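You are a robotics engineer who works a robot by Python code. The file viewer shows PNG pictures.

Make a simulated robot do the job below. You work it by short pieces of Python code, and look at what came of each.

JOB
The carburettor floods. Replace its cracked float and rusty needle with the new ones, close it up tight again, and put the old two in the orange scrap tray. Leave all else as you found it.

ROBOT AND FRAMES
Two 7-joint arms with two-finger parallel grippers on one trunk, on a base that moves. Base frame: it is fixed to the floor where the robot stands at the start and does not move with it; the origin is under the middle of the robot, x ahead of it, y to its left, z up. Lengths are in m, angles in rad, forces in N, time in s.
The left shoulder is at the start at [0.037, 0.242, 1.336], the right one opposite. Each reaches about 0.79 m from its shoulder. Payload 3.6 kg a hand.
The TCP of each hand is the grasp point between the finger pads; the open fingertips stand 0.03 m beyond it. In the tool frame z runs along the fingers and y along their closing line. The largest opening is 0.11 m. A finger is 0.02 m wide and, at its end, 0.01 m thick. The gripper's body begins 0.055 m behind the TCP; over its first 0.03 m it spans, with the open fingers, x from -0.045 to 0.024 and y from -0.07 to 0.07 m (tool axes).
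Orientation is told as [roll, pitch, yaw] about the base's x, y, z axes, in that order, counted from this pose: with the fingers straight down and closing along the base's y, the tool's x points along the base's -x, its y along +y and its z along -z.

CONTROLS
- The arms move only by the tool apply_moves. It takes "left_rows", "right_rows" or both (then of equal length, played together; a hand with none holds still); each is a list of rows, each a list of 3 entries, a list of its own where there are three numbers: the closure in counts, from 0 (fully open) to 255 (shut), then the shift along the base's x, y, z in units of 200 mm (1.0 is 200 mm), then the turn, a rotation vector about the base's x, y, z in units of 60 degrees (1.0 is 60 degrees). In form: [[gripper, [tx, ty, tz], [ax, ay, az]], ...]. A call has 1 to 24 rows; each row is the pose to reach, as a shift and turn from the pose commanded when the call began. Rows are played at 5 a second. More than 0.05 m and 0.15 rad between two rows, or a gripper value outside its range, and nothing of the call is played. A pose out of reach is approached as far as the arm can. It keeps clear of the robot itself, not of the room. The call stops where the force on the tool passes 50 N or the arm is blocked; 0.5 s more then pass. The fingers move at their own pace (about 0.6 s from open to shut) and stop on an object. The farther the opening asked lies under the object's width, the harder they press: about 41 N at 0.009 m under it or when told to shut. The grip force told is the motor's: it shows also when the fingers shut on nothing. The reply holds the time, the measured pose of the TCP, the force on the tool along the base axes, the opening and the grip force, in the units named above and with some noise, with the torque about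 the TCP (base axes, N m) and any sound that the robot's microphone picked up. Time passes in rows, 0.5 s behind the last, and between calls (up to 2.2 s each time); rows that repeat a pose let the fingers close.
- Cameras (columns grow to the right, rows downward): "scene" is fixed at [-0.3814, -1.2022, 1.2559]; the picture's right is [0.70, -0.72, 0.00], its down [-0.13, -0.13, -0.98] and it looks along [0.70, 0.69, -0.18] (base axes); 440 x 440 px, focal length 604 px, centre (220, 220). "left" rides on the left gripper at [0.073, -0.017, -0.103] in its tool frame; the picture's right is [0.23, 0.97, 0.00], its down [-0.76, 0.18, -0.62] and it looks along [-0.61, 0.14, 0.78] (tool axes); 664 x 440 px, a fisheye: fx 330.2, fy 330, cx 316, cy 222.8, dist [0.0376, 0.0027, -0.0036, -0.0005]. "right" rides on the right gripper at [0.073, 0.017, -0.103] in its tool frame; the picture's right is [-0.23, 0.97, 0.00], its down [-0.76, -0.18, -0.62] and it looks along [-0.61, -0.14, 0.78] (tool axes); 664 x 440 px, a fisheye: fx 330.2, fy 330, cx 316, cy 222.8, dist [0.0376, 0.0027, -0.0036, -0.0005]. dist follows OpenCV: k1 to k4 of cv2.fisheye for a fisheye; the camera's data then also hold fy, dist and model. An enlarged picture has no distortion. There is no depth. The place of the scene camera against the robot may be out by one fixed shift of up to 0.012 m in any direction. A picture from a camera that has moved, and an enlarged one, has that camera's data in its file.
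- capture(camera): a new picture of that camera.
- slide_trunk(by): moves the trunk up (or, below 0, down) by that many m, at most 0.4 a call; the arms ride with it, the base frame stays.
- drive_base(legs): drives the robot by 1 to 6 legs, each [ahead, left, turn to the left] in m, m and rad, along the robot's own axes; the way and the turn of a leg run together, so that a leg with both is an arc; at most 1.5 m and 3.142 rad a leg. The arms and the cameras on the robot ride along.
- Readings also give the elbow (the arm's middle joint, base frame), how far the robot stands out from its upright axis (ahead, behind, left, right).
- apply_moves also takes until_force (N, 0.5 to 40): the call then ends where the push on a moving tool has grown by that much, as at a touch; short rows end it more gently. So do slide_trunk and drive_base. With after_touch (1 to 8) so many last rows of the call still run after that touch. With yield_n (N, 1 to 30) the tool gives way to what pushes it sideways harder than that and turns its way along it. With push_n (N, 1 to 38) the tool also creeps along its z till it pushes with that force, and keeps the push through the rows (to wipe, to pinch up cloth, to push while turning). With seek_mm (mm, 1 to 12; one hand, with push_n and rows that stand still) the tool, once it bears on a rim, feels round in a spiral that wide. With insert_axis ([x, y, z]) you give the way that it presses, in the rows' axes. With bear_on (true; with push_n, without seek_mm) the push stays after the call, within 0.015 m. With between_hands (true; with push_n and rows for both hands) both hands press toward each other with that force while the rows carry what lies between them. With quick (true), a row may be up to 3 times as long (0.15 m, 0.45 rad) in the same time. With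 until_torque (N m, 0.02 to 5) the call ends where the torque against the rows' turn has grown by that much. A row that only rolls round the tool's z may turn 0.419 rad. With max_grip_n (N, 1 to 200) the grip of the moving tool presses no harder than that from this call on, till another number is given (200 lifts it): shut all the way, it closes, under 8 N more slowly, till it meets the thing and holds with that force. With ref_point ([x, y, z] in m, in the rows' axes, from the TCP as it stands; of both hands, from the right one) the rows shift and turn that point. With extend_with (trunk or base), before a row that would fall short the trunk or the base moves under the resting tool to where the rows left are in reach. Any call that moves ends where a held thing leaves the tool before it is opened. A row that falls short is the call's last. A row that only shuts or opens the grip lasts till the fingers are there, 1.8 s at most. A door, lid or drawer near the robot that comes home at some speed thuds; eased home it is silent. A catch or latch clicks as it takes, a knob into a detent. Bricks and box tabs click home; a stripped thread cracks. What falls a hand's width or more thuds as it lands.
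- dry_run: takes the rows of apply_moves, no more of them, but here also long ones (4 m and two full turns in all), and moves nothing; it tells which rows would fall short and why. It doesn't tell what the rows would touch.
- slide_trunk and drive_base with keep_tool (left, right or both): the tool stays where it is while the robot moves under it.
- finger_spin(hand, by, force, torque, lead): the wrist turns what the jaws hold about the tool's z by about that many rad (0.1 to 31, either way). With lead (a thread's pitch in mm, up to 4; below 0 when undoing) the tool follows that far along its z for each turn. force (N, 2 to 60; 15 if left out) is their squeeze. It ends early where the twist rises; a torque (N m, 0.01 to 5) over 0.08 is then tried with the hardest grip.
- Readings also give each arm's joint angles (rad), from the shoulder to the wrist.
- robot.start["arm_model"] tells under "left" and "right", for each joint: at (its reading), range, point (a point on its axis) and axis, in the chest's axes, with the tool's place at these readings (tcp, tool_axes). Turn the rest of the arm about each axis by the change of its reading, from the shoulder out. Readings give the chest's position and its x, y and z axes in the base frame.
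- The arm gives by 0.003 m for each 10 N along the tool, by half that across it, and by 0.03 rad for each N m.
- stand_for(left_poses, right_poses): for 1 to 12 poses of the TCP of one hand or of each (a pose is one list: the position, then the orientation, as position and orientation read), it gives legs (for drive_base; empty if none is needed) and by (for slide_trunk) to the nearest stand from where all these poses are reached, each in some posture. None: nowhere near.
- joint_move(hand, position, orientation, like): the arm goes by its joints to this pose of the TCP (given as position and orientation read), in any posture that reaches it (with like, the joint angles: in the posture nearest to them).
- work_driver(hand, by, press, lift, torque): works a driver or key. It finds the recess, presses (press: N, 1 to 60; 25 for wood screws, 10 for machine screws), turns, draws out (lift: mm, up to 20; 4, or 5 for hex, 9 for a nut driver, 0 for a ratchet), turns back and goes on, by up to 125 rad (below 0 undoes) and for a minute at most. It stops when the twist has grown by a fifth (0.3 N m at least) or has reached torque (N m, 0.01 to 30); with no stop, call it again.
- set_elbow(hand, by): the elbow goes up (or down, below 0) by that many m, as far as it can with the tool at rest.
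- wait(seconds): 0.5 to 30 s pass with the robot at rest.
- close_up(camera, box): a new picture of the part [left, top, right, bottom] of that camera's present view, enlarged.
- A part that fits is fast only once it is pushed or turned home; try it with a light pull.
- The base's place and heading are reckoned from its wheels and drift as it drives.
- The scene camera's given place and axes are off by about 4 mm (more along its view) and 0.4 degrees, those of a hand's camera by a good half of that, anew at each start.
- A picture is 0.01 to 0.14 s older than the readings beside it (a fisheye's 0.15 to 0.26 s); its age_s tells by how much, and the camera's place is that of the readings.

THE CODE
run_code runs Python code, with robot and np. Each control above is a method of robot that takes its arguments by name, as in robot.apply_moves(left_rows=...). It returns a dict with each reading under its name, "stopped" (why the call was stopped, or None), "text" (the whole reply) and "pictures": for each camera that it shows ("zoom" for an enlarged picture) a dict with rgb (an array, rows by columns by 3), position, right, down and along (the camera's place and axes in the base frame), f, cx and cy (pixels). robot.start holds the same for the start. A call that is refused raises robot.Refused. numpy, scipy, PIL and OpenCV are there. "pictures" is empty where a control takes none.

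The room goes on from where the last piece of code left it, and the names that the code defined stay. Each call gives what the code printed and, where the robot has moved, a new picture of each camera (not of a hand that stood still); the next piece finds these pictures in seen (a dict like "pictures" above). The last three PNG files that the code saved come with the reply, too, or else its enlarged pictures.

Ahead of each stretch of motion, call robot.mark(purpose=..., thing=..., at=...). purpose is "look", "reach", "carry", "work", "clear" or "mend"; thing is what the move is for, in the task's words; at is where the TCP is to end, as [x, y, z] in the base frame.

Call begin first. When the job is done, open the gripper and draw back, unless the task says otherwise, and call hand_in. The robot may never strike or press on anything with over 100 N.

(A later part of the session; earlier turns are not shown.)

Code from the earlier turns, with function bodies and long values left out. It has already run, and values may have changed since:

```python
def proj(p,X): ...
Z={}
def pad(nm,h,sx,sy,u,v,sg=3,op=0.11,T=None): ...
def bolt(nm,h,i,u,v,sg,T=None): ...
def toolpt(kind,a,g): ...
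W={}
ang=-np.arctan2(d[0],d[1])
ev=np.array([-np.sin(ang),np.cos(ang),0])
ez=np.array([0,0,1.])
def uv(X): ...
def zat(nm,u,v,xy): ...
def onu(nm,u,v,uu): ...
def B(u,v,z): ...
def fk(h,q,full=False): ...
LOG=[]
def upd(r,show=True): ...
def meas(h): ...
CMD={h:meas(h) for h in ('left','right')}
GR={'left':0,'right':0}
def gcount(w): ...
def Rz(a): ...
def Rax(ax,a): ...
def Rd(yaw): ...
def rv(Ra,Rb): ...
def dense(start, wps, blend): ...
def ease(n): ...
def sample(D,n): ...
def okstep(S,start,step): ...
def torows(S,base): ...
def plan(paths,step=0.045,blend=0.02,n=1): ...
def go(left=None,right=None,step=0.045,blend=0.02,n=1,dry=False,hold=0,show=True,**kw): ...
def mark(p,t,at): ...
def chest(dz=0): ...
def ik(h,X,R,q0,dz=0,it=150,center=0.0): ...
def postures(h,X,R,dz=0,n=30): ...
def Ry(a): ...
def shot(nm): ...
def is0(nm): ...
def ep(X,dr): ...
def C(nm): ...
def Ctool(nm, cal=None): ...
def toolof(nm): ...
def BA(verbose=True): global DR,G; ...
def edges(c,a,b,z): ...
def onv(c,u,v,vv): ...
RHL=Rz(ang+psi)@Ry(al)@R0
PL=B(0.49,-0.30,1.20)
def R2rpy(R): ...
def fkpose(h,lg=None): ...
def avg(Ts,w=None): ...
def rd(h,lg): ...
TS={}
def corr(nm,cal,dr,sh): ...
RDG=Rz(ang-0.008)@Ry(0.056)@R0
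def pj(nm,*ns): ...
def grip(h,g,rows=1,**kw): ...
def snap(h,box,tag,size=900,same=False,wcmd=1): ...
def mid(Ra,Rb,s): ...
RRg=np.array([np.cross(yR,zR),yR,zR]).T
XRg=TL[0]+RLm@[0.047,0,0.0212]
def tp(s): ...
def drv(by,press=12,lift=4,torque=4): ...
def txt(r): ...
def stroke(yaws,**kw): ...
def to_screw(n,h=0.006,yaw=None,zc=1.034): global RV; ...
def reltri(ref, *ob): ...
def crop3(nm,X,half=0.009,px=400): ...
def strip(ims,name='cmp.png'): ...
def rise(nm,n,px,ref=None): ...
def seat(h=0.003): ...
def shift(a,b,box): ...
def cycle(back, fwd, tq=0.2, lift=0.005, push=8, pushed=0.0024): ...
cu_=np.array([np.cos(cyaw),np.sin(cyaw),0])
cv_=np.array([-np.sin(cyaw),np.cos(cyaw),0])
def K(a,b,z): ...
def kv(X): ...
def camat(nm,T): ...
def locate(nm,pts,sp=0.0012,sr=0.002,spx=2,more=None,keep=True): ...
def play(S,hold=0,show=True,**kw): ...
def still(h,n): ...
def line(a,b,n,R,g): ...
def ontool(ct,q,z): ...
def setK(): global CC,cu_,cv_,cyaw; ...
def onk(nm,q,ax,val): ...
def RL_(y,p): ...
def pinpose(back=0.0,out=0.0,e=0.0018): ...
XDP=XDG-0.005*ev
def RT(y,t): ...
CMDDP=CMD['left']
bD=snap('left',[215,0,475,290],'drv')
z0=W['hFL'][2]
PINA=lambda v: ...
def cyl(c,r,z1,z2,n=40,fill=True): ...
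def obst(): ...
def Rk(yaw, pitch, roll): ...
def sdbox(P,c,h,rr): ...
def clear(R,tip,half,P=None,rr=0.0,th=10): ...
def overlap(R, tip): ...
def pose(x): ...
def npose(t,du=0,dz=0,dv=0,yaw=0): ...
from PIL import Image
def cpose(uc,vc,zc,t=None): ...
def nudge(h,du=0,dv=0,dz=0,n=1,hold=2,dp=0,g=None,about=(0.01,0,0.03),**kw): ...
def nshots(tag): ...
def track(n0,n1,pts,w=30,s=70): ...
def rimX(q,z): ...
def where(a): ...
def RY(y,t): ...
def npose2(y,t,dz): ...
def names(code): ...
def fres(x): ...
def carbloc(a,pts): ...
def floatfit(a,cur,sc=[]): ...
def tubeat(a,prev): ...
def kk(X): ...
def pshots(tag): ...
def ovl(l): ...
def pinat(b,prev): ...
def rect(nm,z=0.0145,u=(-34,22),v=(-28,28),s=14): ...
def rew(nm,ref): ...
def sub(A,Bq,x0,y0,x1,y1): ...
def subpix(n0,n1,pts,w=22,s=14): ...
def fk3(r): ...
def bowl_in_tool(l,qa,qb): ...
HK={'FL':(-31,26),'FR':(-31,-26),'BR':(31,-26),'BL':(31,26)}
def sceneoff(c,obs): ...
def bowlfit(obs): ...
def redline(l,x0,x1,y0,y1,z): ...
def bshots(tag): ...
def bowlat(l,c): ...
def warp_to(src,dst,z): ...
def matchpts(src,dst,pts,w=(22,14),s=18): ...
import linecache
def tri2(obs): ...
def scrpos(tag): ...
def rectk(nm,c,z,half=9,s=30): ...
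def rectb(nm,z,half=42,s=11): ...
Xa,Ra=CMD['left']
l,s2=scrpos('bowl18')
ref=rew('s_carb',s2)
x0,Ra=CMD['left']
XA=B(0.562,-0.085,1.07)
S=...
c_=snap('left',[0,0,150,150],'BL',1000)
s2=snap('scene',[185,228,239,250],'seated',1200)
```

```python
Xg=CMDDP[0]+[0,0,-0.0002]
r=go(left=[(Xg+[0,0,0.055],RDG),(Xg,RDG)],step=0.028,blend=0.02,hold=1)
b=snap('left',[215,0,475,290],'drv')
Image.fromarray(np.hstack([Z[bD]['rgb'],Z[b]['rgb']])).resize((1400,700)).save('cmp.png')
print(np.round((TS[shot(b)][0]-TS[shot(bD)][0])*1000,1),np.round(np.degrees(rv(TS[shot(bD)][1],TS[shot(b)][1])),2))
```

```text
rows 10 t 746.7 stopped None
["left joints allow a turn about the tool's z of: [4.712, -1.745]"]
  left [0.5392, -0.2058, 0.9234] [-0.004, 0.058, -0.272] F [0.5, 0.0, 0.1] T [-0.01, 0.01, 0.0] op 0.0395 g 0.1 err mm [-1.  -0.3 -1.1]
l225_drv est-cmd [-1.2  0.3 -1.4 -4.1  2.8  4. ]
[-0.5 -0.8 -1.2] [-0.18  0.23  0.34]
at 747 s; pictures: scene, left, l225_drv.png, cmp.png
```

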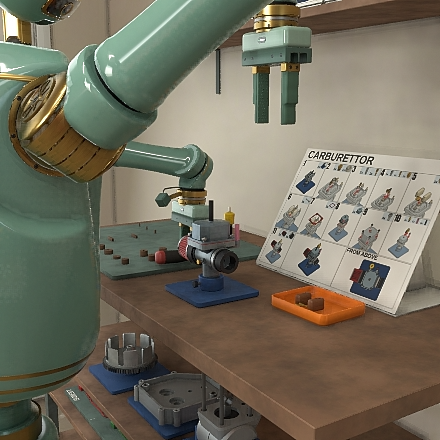

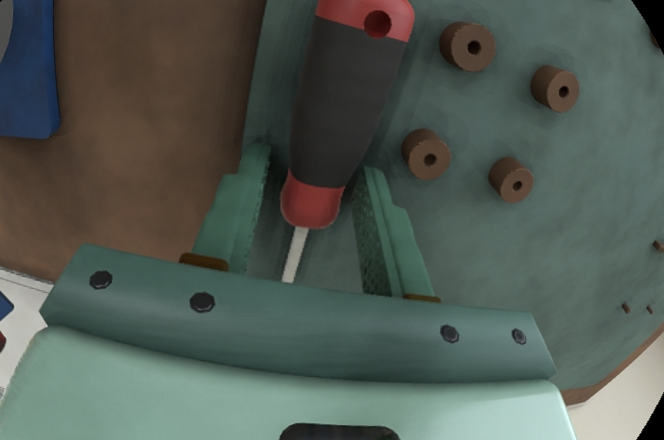

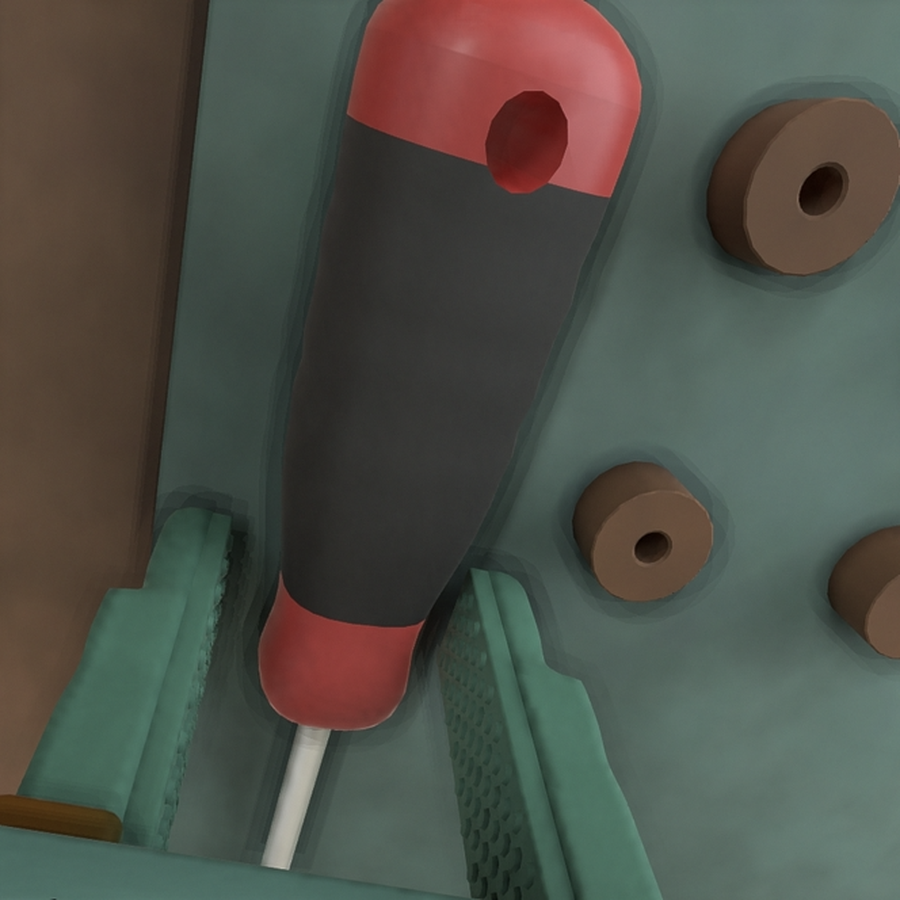

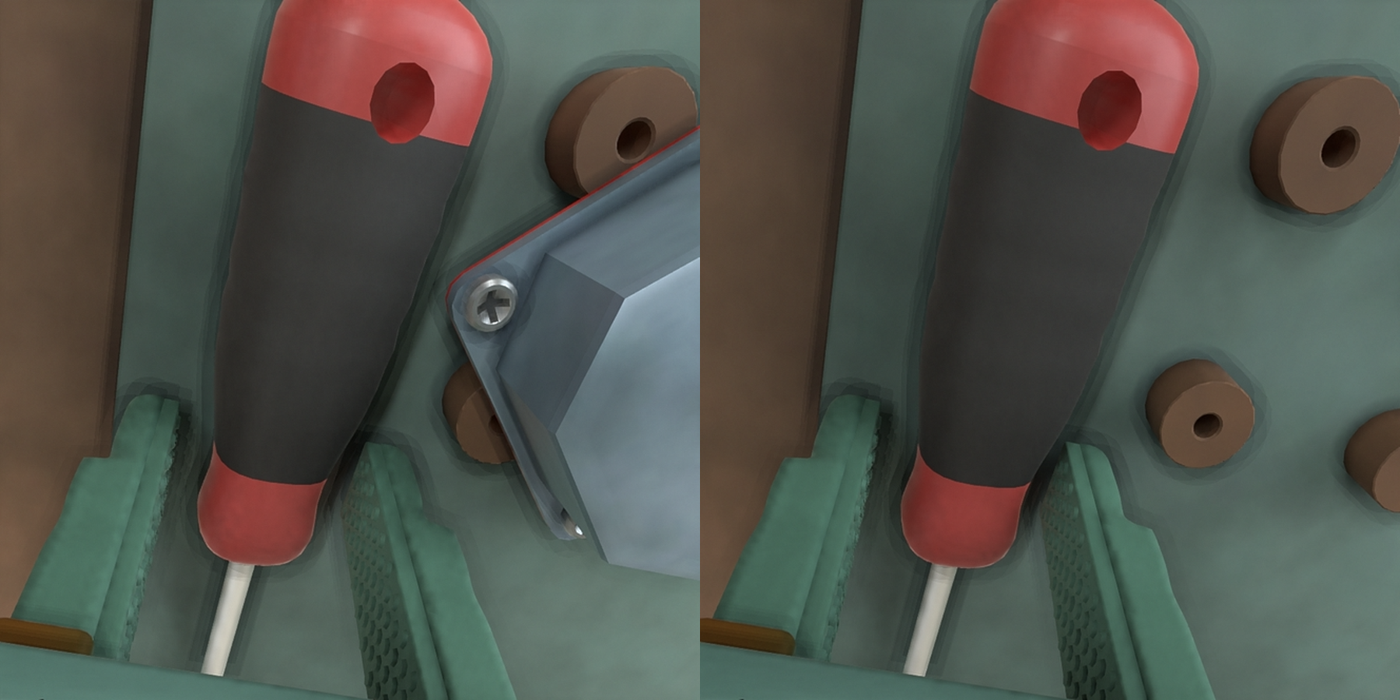

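```python
XDG3=CMD['left'][0].copy()
r=grip('left',255,rows=1,max_grip_n=30)
bH=snap('left',[215,0,475,290],'held')
wl=[(XDG3+[0,0,0.07],RDG),(B(0.56,-0.07,1.08),RL_(10,3)),(B(0.52,-0.17,1.19),RL_(60,16)),(PL,RHL)]
wr=[(XRg-0.085*RRg[:,2],RRg,gcount(0.052))]
r=go(left=wl,right=wr,dry=True)
Sl=plan({'left':wl},blend=0.025,step=0.04)['left']; Sr=plan({'right':wr},step=0.02)['right']
print(len(Sl),len(Sr),np.round(uv(CMD['right'][0]),3),np.round(uv(wr[0][0]),3))
for i in range(0,len(Sl),2):
    a_=Sl[i]; butt=a_[0]+a_[1]@[0.086,0,0.021]; tip=a_[0]+a_[1]@[-0.121,0,0.021]
    print(np.round(uv(a_[0]),2),np.round(uv(butt),2),np.round(uv(tip),2))
print([k for k in Z if k[0] in 'lr' and k[1:].split('_')[0].isdigit() and 5<int(k[1:].split('_')[0])<12])
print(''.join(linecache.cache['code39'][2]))
```

```text
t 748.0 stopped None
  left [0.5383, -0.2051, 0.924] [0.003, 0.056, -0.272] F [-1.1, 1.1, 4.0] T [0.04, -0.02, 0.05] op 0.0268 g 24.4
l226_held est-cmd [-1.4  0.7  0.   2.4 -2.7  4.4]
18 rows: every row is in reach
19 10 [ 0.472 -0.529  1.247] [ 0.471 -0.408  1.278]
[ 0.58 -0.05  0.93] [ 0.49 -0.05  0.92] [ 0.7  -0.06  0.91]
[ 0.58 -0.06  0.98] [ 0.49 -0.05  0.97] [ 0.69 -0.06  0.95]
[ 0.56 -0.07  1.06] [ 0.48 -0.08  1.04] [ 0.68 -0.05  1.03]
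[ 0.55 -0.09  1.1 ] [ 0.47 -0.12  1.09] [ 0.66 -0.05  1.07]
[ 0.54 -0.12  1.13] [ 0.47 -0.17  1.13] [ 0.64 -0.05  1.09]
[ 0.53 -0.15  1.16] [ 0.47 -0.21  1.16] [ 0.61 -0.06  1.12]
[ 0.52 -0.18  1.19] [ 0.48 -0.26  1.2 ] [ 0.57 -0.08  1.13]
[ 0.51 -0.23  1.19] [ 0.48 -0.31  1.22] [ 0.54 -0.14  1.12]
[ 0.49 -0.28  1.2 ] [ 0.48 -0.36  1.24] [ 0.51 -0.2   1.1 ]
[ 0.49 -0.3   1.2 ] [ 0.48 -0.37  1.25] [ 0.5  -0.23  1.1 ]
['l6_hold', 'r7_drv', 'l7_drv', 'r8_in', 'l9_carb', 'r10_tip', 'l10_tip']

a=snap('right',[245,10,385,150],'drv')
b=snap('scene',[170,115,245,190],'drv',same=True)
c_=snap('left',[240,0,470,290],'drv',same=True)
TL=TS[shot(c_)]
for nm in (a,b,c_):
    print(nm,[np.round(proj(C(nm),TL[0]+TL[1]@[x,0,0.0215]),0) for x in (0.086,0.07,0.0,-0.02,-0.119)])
at 748 s; pictures: scene, left, l226_held.png
```

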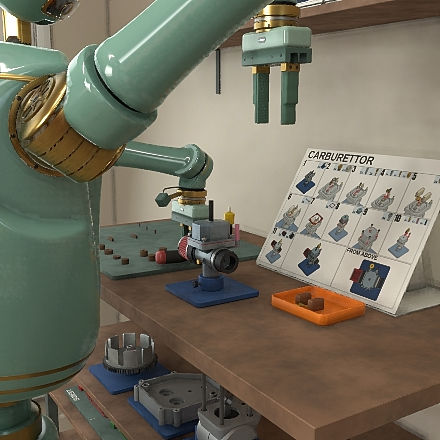

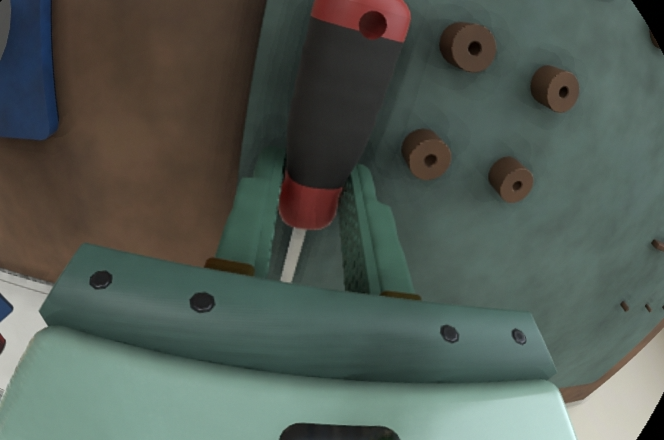

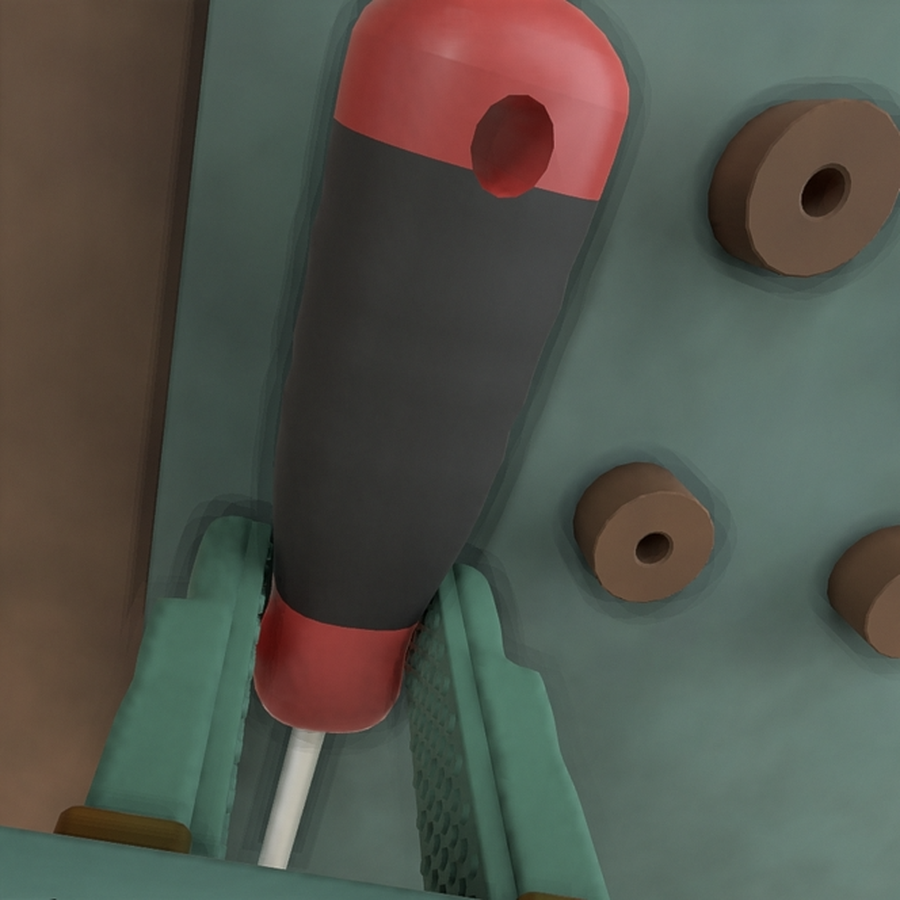

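```python
mark('carry','screwdriver',PL)
r=play({'left':Sl,'right':Sr},hold=2)
c_=snap('left',[240,0,470,290],'drv')
a=snap('right',[245,10,385,150],'drv',same=True)
Image.fromarray(np.hstack([Z['l7_drv']['rgb'],Z[c_]['rgb']])).save('cmp.png')
print(Z['l7_drv']['rgb'].shape)
```

```text
rows 21 t 752.3 stopped None []
  left [0.3919, -0.4199, 1.2003] [-0.004, 0.786, 1.125] F [-0.8, -0.3, -0.8] T [-0.02, -0.01, -0.01] op 0.0268 g 24.7 err mm [-0.9 -0.6  0.3]
  right [0.3461, -0.5183, 1.2798] [0.784, -0.101, -0.348] F [0.3, -0.5, -0.3] T [-0.05, 0.0, -0.03] op 0.0522 g 0.0 err mm [ 0.5 -0.3  2. ]
l227_drv est-cmd [-0.6  0.1  0.3 -1.1 -1.6 -1.2]
r227_drv est-cmd [ 0.6  0.1  1.9  1.3  2.9 -7.8]
(900, 900, 3)
at 752 s; pictures: scene, right, left, l227_drv.png, r227_drv.png, cmp.png
```

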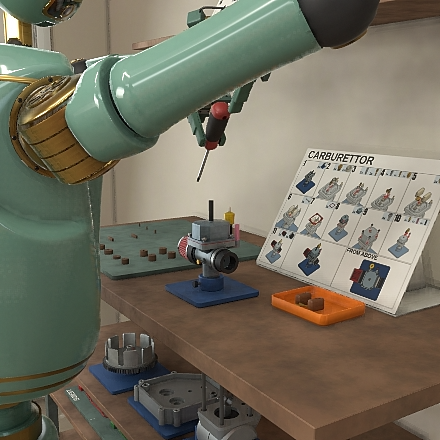

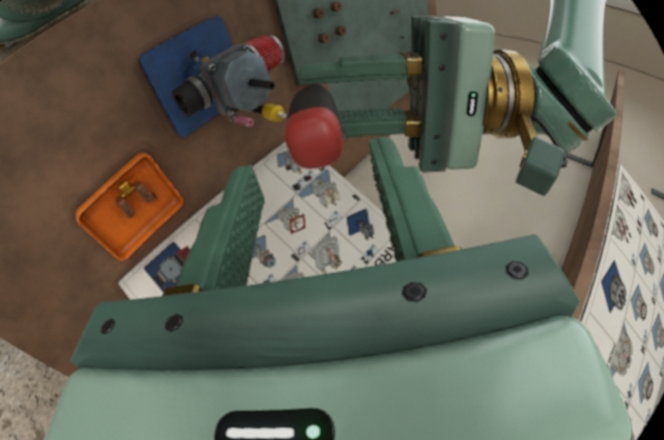

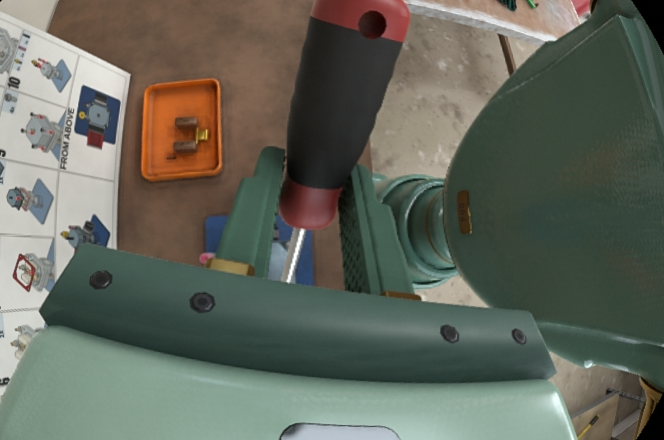

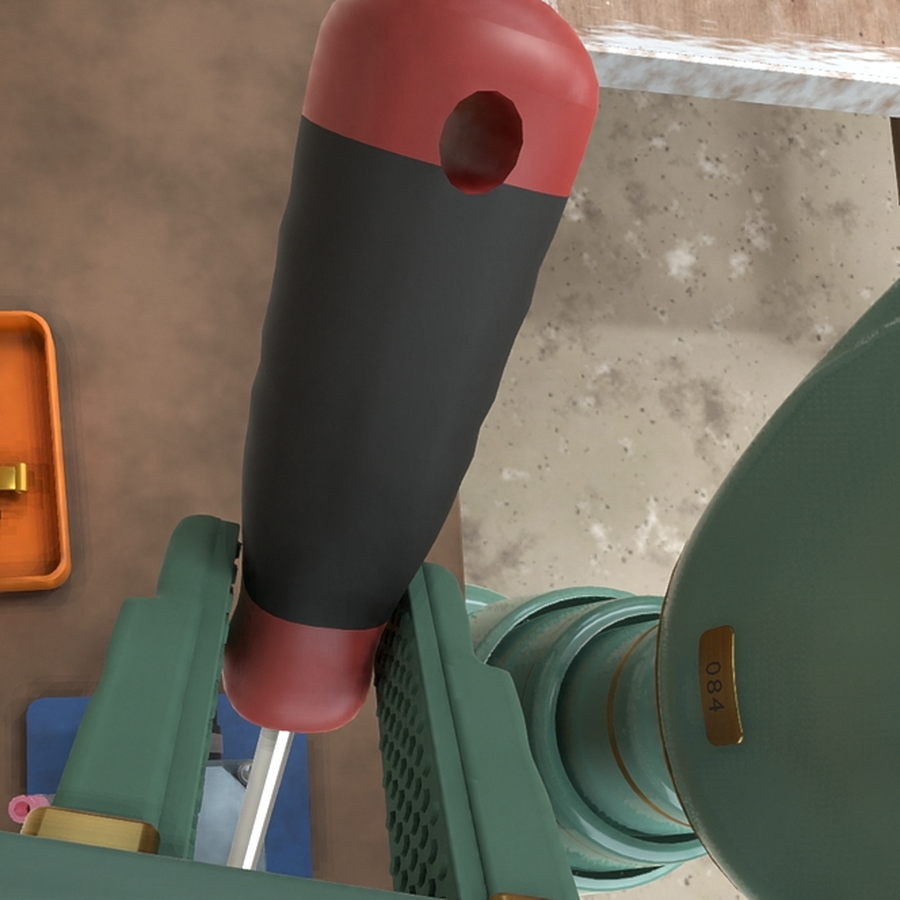

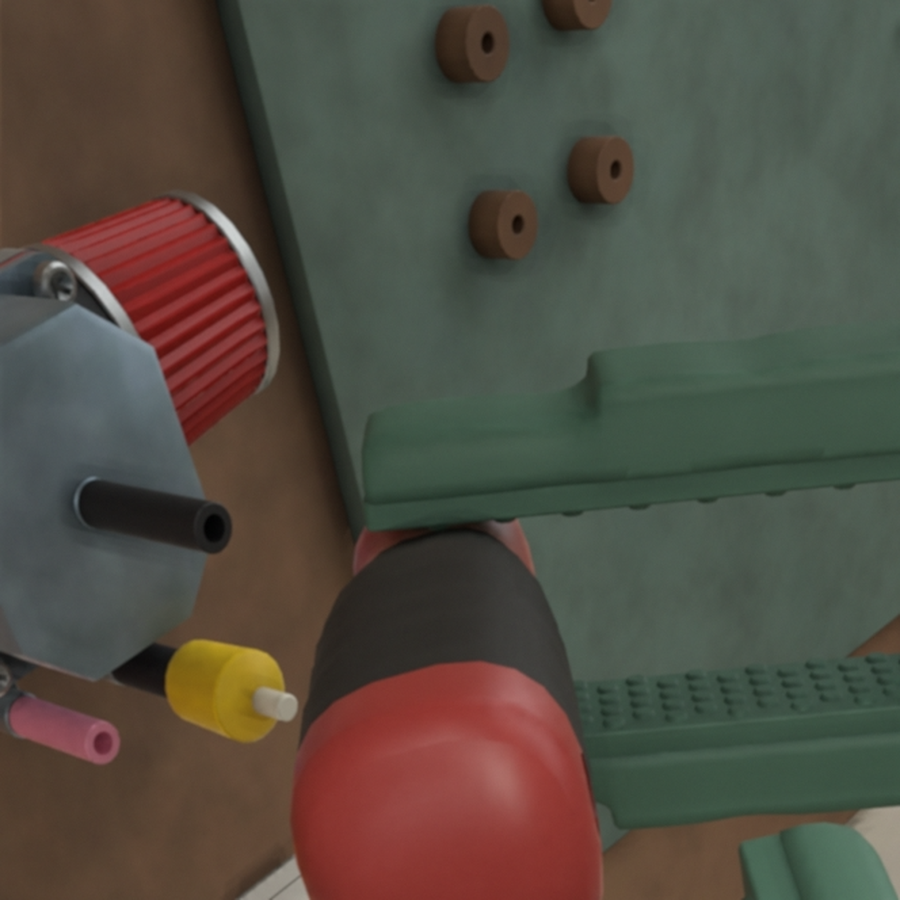

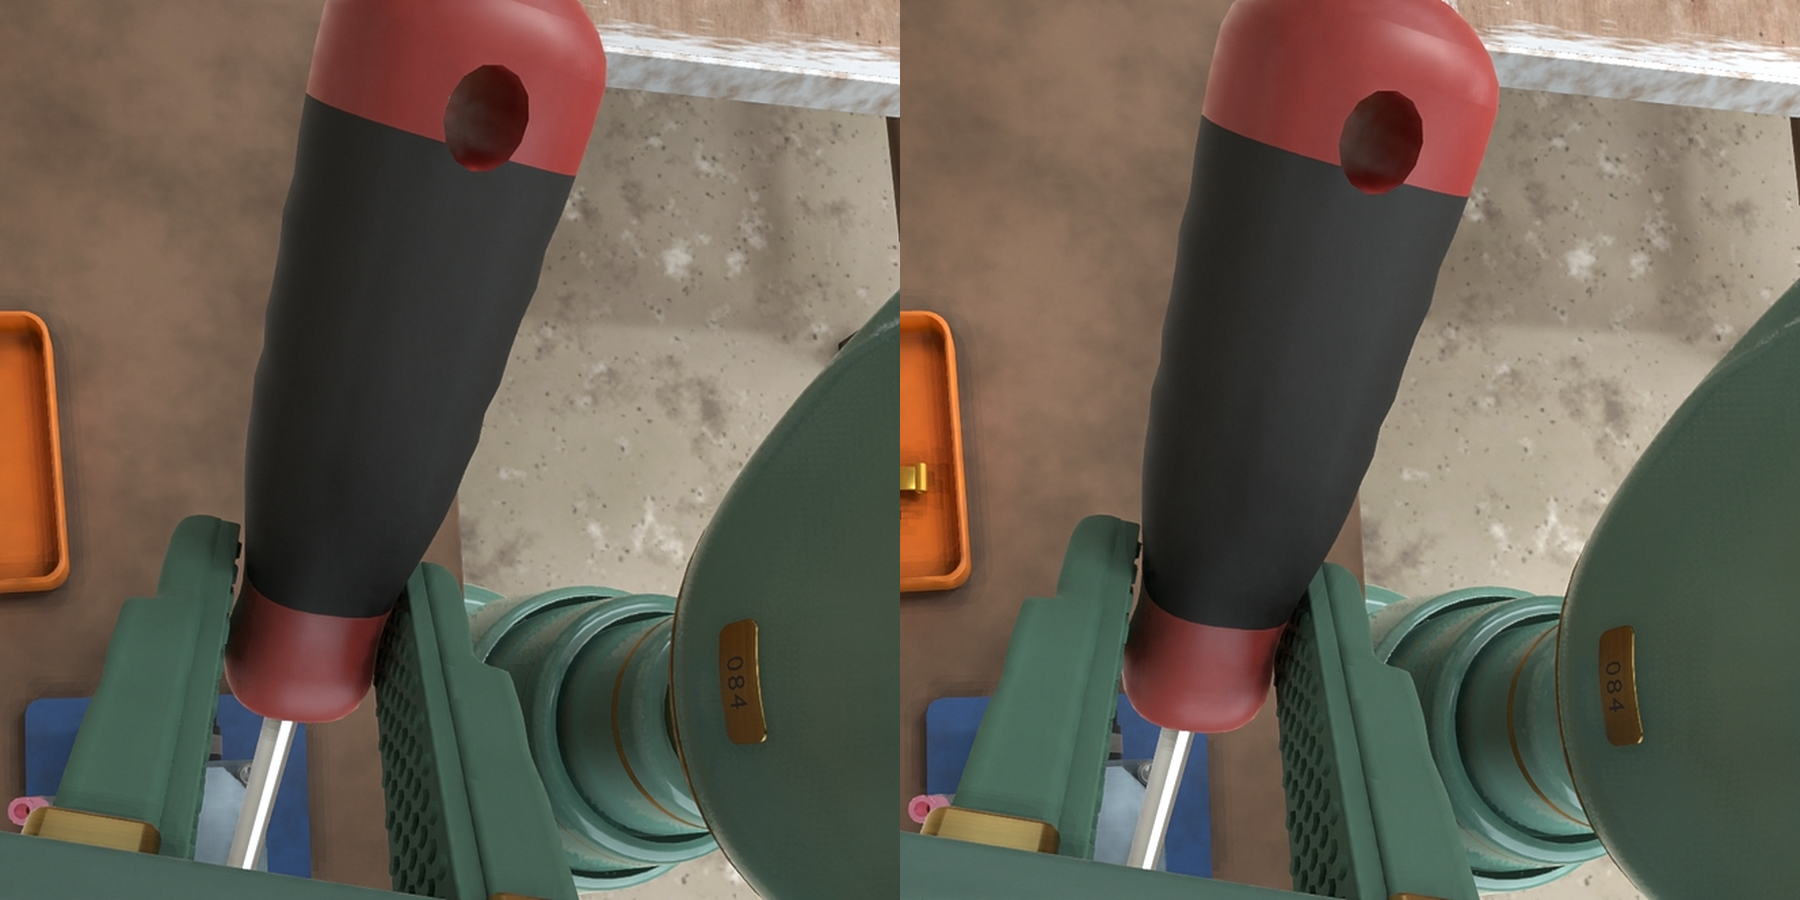

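```python
XRg3=XRg+0.001*RRg[:,2]
mark('reach','screwdriver',XRg3)
r=go(right=[(XRg3,RRg)],step=0.025,hold=1)
a=snap('right',[200,80,440,320],'in')
Image.fromarray(np.hstack([Z['r8_in']['rgb'],Z[a]['rgb']])).save('cmp.png')
print(np.round((TS[shot(a)][0]-TS['r8'][0])@RRg*1000,1),np.round(np.degrees(rv(TS['r8'][1],TS[shot(a)][1])@RRg),2))
```

```text
rows 7 t 753.9 stopped None
["right joints allow a turn about the tool's z of: [6.109, -1.047]"]
  right [0.3718, -0.462, 1.2188] [0.784, -0.101, -0.348] F [0.5, 0.0, 0.3] T [0.01, 0.0, 0.01] op 0.0522 g 0.1 err mm [0.1 0.9 1.7]
r228_in est-cmd [-0.4  0.6  1.8  1.3  2.4 -7.1]
[-0.2  1.7  0.2] [-0.06 -0.13  0.31]
at 754 s; pictures: scene, right, r228_in.png, cmp.png
```

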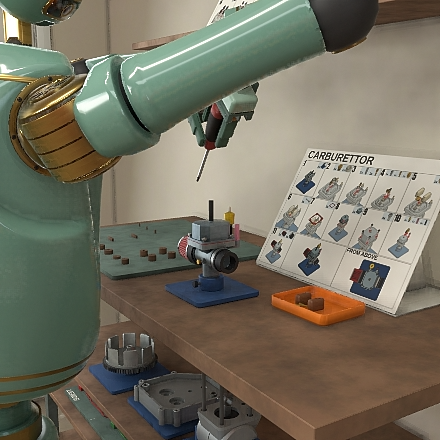

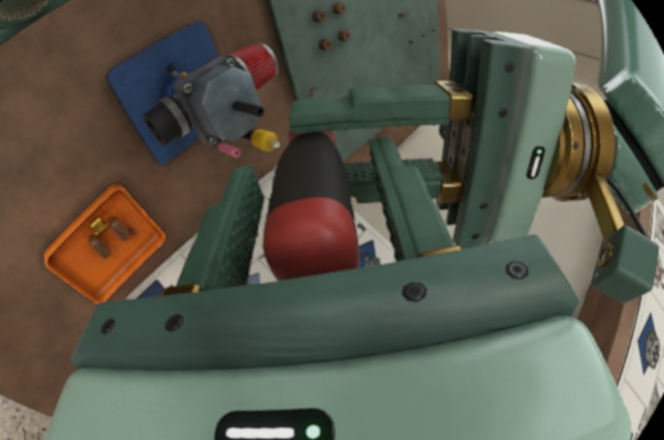

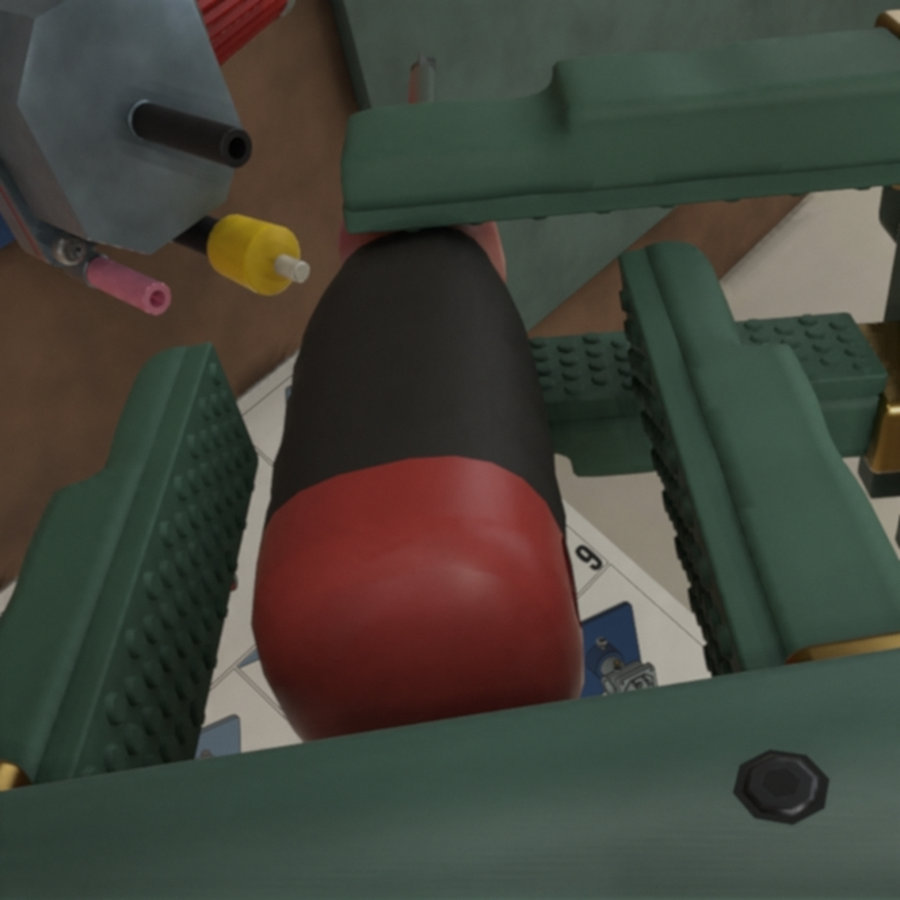

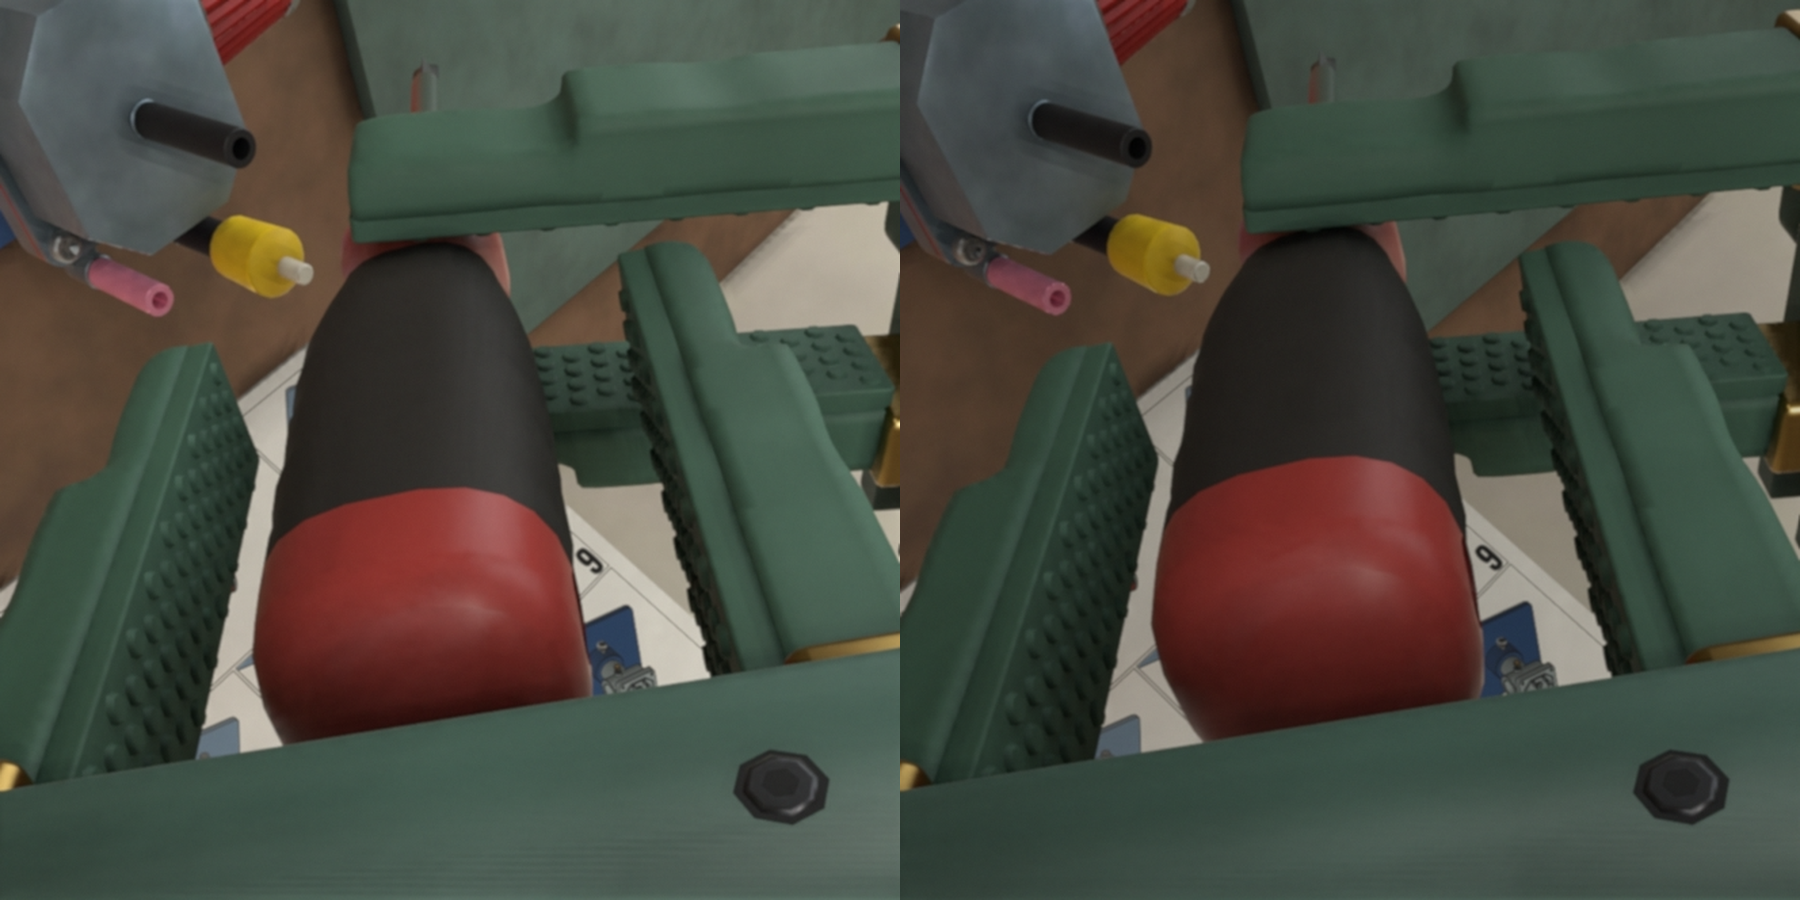

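```python
Xc=XRg3+RRg@np.array([0.0011,-0.0006,0.0003])
r=play({'right':[(Xc,RRg,GR['right']),(Xc,RRg,GR['right'])]},show=False)
r=grip('right',255,rows=2,max_grip_n=200); print(r['left_wrist_force'],r['left_wrist_torque'])
a=snap('right',[200,80,440,320],'in')
Image.fromarray(np.hstack([Z['r8_in']['rgb'],Z[a]['rgb']])).save('cmp.png')
```

```text
t 755.4 stopped None
  right [0.37, -0.4621, 1.2172] [0.785, -0.097, -0.344] F [-0.2, 1.4, 1.7] T [0.04, -0.03, 0.01] op 0.0293 g 40.7
[0.9, -2.0, -2.4] [0.04, 0.03, 0.03]
r229_in est-cmd [-0.5  0.2  0.9  3.4  3.7 -4.3]
at 755 s; pictures: scene, right, r229_in.png, cmp.png
```

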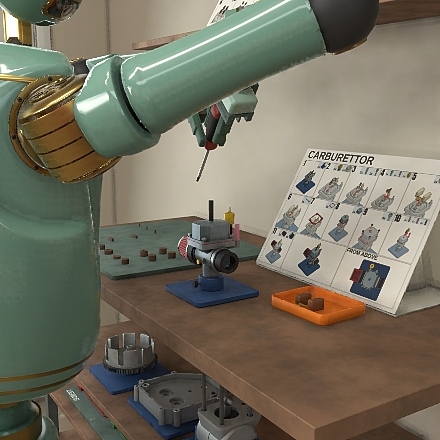

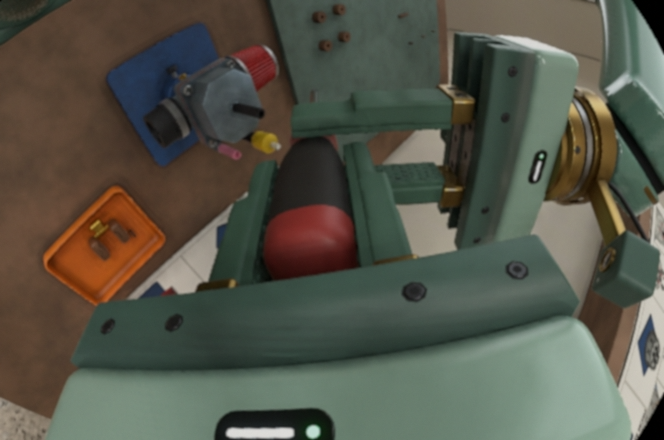

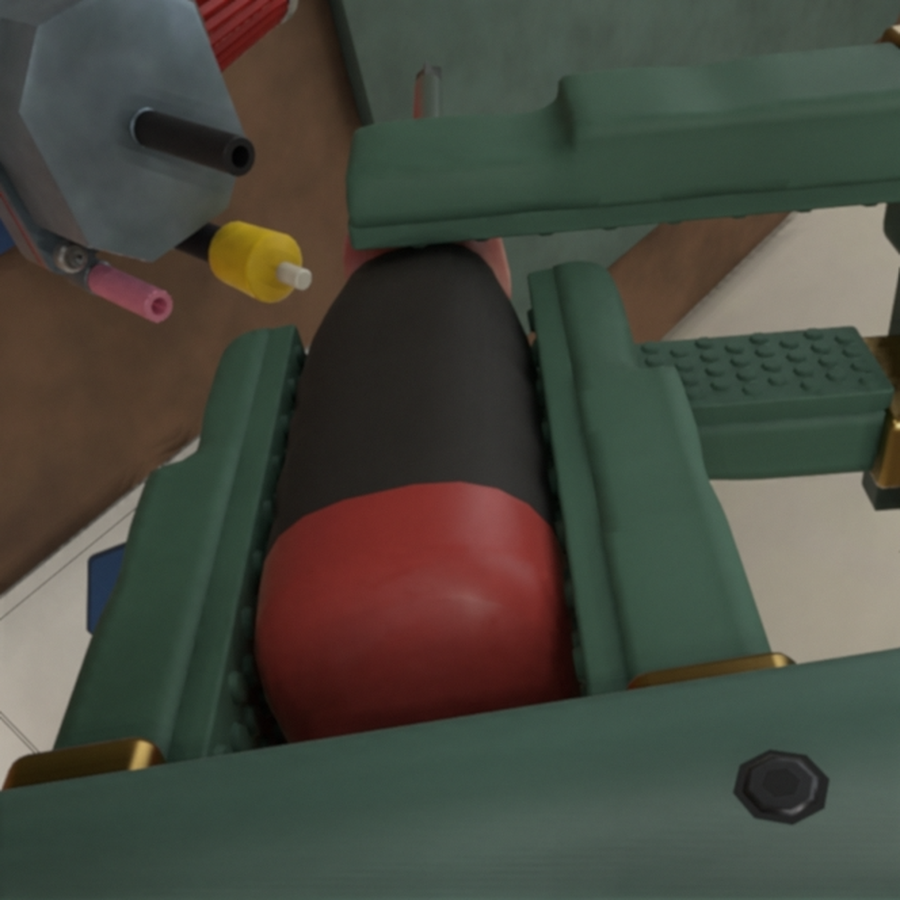

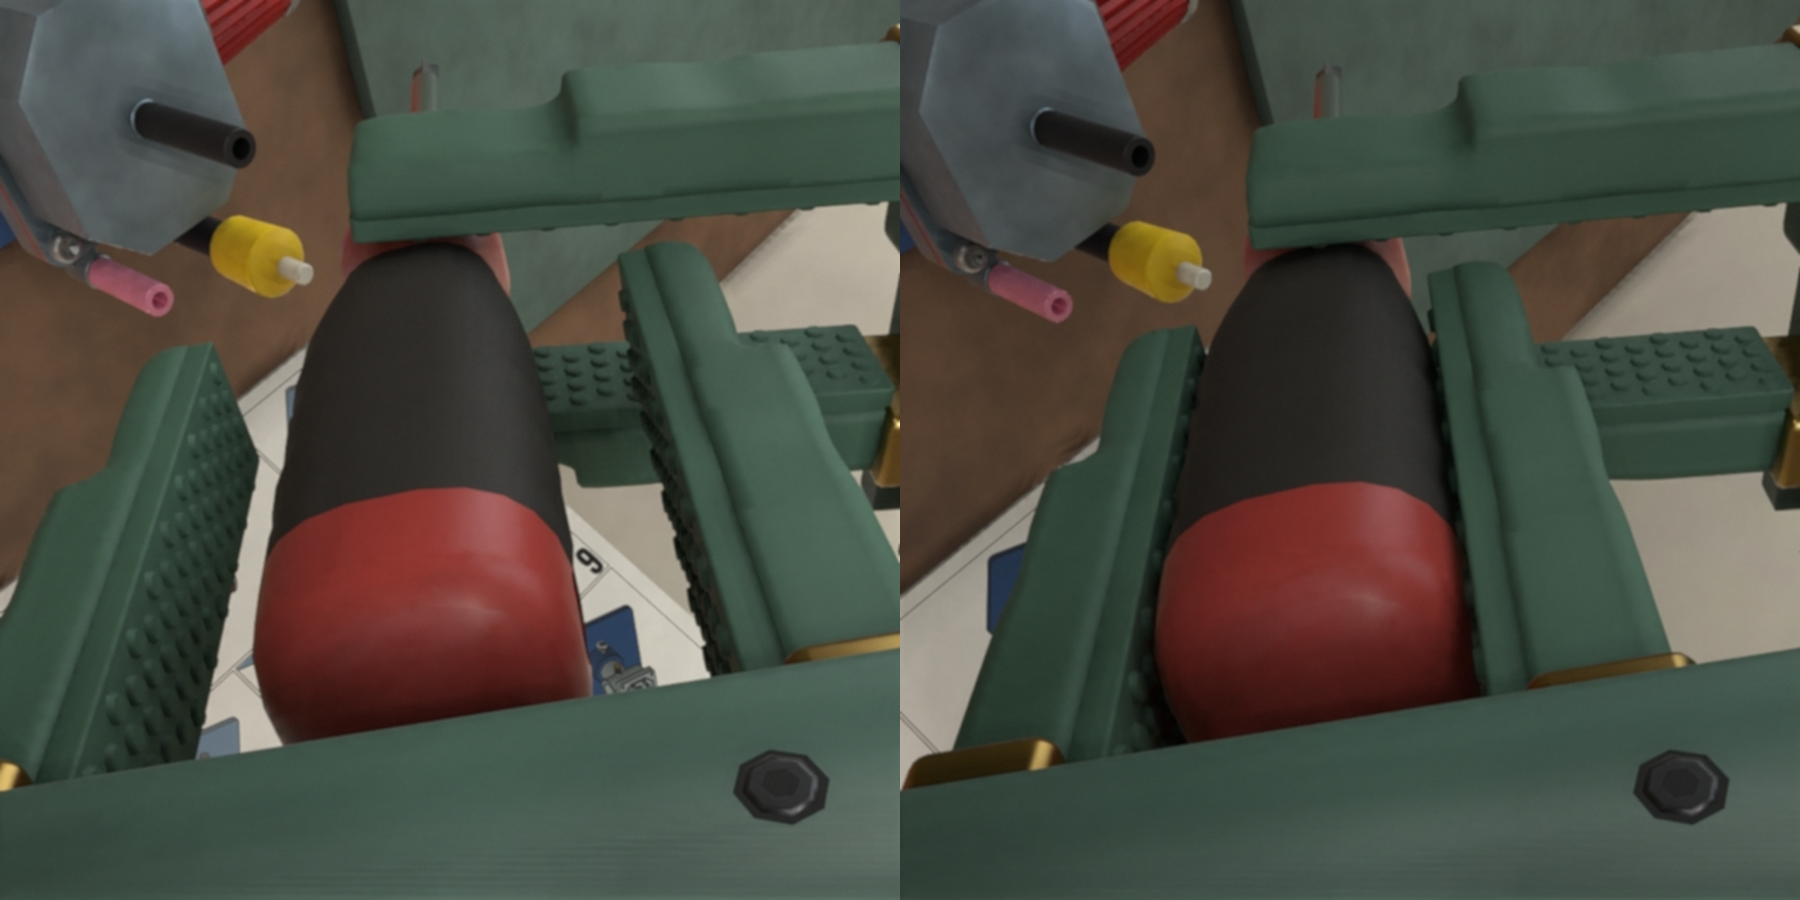

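```python
XLw=B(0.505,-0.03,1.11); RLw=Rd(ang-0.3)
mark('clear','screwdriver',PL-0.06*RHL[:,2])
r=grip('left',gcount(0.05),rows=2)
TIP=np.array([0.0,0.0,0.1687])
RV=Rd(0.15)
HT={k:K(HK[k][0]/1000,HK[k][1]/1000,z0+0.0088) for k in HK}
print({k:np.round(kk(W['scr'+k]),2) for k in HK})
XR=HT['FR']+[0,0,0.0032+0.005]-RV@TIP
wl=[(PL-0.06*RHL[:,2],RHL),(B(0.505,-0.15,1.19),RL_(62,14)),(XLw,RLw)]
wr=[(XR+[0,0,0.075]-0.02*ev,mid(RRg,RV,0.9)),(XR+[0,0,0.04],RV),(XR,RV)]
Sl=plan({'left':wl},blend=0.02,step=0.04)['left']; Sr=still('right',5)+plan({'right':wr},step=0.03)['right']
for i in range(max(len(Sl),len(Sr))):
    a_=Sl[min(i,len(Sl)-1)]; b_=Sr[min(i,len(Sr)-1)]
    print(np.round(uv(a_[0]),3),np.round(uv(a_[0]+a_[1]@[0,0,0.03]),3),'|',np.round(uv(b_[0]),3),np.round(uv(b_[0]+b_[1]@TIP),3))
r=go(left=wl,right=wr,dry=True)
```

```text
t 756.2 stopped None
  left [0.3909, -0.4181, 1.1995] [0.0, 0.785, 1.127] F [-0.2, 0.7, -0.1] T [-0.01, 0.01, 0.02] op 0.0498 g 0.0
{'FL': array([-31.1 ,  26.14,   8.91]), 'FR': array([-31.05, -26.04,   8.92]), 'BR': array([ 31.13, -26.11,   8.95]), 'BL': array([31.02, 26.02,  8.91])}
[ 0.491 -0.293  1.207] [ 0.488 -0.314  1.186] | [ 0.48  -0.348  1.216] [ 0.501 -0.23   1.097]
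[ 0.494 -0.278  1.222] [ 0.49  -0.299  1.201] | [ 0.48  -0.348  1.216] [ 0.501 -0.23   1.097]
[ 0.497 -0.257  1.238] [ 0.493 -0.277  1.216] | [ 0.48  -0.348  1.216] [ 0.501 -0.23   1.097]
[ 0.499 -0.232  1.23 ] [ 0.495 -0.25   1.206] | [ 0.48  -0.348  1.216] [ 0.501 -0.23   1.097]
[ 0.501 -0.208  1.218] [ 0.497 -0.223  1.192] | [ 0.48  -0.348  1.216] [ 0.501 -0.23   1.097]
[ 0.503 -0.184  1.206] [ 0.498 -0.195  1.179] | [ 0.48  -0.346  1.218] [ 0.499 -0.232  1.095]
[ 0.504 -0.16   1.195] [ 0.501 -0.168  1.166] | [ 0.48  -0.343  1.22 ] [ 0.496 -0.236  1.092]
[ 0.505 -0.143  1.185] [ 0.502 -0.149  1.156] | [ 0.481 -0.339  1.224] [ 0.492 -0.243  1.087]
[ 0.505 -0.131  1.177] [ 0.501 -0.136  1.148] | [ 0.481 -0.334  1.23 ] [ 0.488 -0.253  1.081]
[ 0.505 -0.119  1.169] [ 0.502 -0.124  1.14 ] | [ 0.481 -0.328  1.235] [ 0.484 -0.266  1.078]
[ 0.505 -0.107  1.162] [ 0.502 -0.111  1.132] | [ 0.481 -0.322  1.241] [ 0.482 -0.279  1.077]
[ 0.505 -0.095  1.154] [ 0.502 -0.098  1.124] | [ 0.481 -0.316  1.246] [ 0.481 -0.293  1.079]
[ 0.505 -0.084  1.146] [ 0.502 -0.086  1.116] | [ 0.481 -0.304  1.232] [ 0.481 -0.297  1.063]
[ 0.505 -0.072  1.138] [ 0.503 -0.073  1.108] | [ 0.481 -0.294  1.204] [ 0.481 -0.294  1.035]
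[ 0.505 -0.06   1.13 ] [ 0.503 -0.061  1.1  ] | [ 0.481 -0.293  1.184] [ 0.481 -0.293  1.015]
[ 0.505 -0.048  1.122] [ 0.504 -0.048  1.092] | [ 0.481 -0.293  1.174] [ 0.481 -0.293  1.005]
[ 0.505 -0.039  1.116] [ 0.504 -0.039  1.086] | [ 0.481 -0.293  1.174] [ 0.481 -0.293  1.005]
[ 0.505 -0.033  1.112] [ 0.505 -0.033  1.082] | [ 0.481 -0.293  1.174] [ 0.481 -0.293  1.005]
[ 0.505 -0.03   1.11 ] [ 0.505 -0.03   1.08 ] | [ 0.481 -0.293  1.174] [ 0.481 -0.293  1.005]
19 rows: every row is in reach
at 756 s; pictures: scene, left
```

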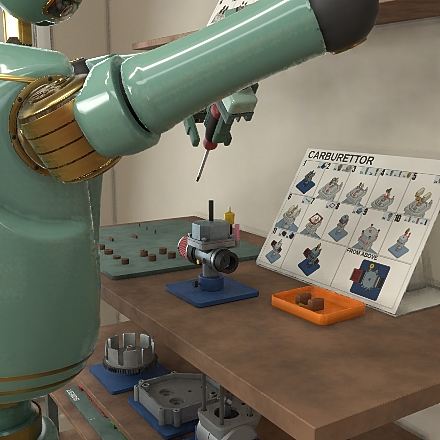

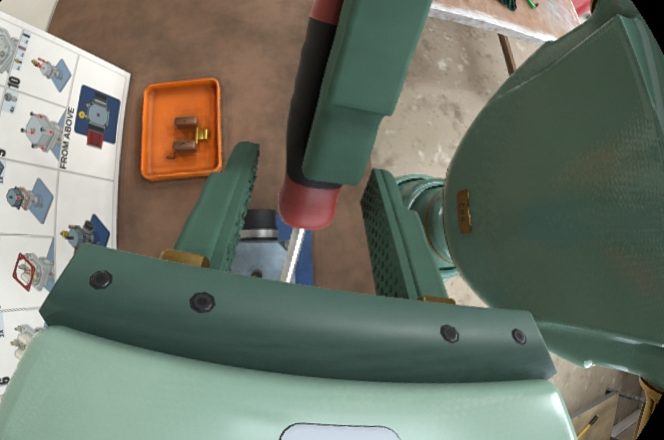

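```python
r=play({'left':Sl[:5],'right':Sr[:5]},show=False) if False else None
mark('carry','screwdriver',XR)
r=play({'left':Sl,'right':Sr},hold=2)
print(txt(r))
b=snap('right',[285,55,345,115],'tip'); print(proj(C(b),HT['FR']+[0,0,0.0032]),proj(Ctool(b),TIP),proj(Ctool(b),TIP-[0,0,0.0156]))
a=snap('scene',[185,228,239,250],'tip',1200,same=True); print(proj(C(a),HT['FR']+[0,0,0.0032]),proj(C(a),HT['FR']+[0,0,0.0082]))
c_=snap('left',[30,110,130,235],'tip',same=True)
```

```text
rows 21 t 760.7 stopped None []
  left [0.4786, -0.1622, 1.1099] [-0.004, -0.004, -0.565] F [-0.4, 0.9, 0.6] T [0.01, 0.0, 0.05] op 0.0498 g 0.1 err mm [-0.3  0.8 -0.1]
  right [0.3851, -0.4106, 1.1759] [-0.001, -0.004, 0.145] F [0.0, 0.8, -1.1] T [-0.04, 0.02, 0.01] op 0.0293 g 40.7 err mm [-1.1  0.1  2.2]
["left joints allow a turn about the tool's z of: [4.887, -2.094]", "right joints allow a turn about the tool's z of: [6.109, -0.349]"]
r230_tip est-cmd [-0.7 -0.1  1.5 -1.4 -3.5 -4.6]
[457.8706 482.8551] [452.0202 507.3055] [451.2281 569.1718]
s230_tip
[426.7355 578.3095] [426.3472 520.5425]
l230_tip est-cmd [-1.1  0.7 -0.3 -4.5 -0.4  3.5]
at 761 s; pictures: scene, right, left, r230_tip.png, s230_tip.png, l230_tip.png
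```

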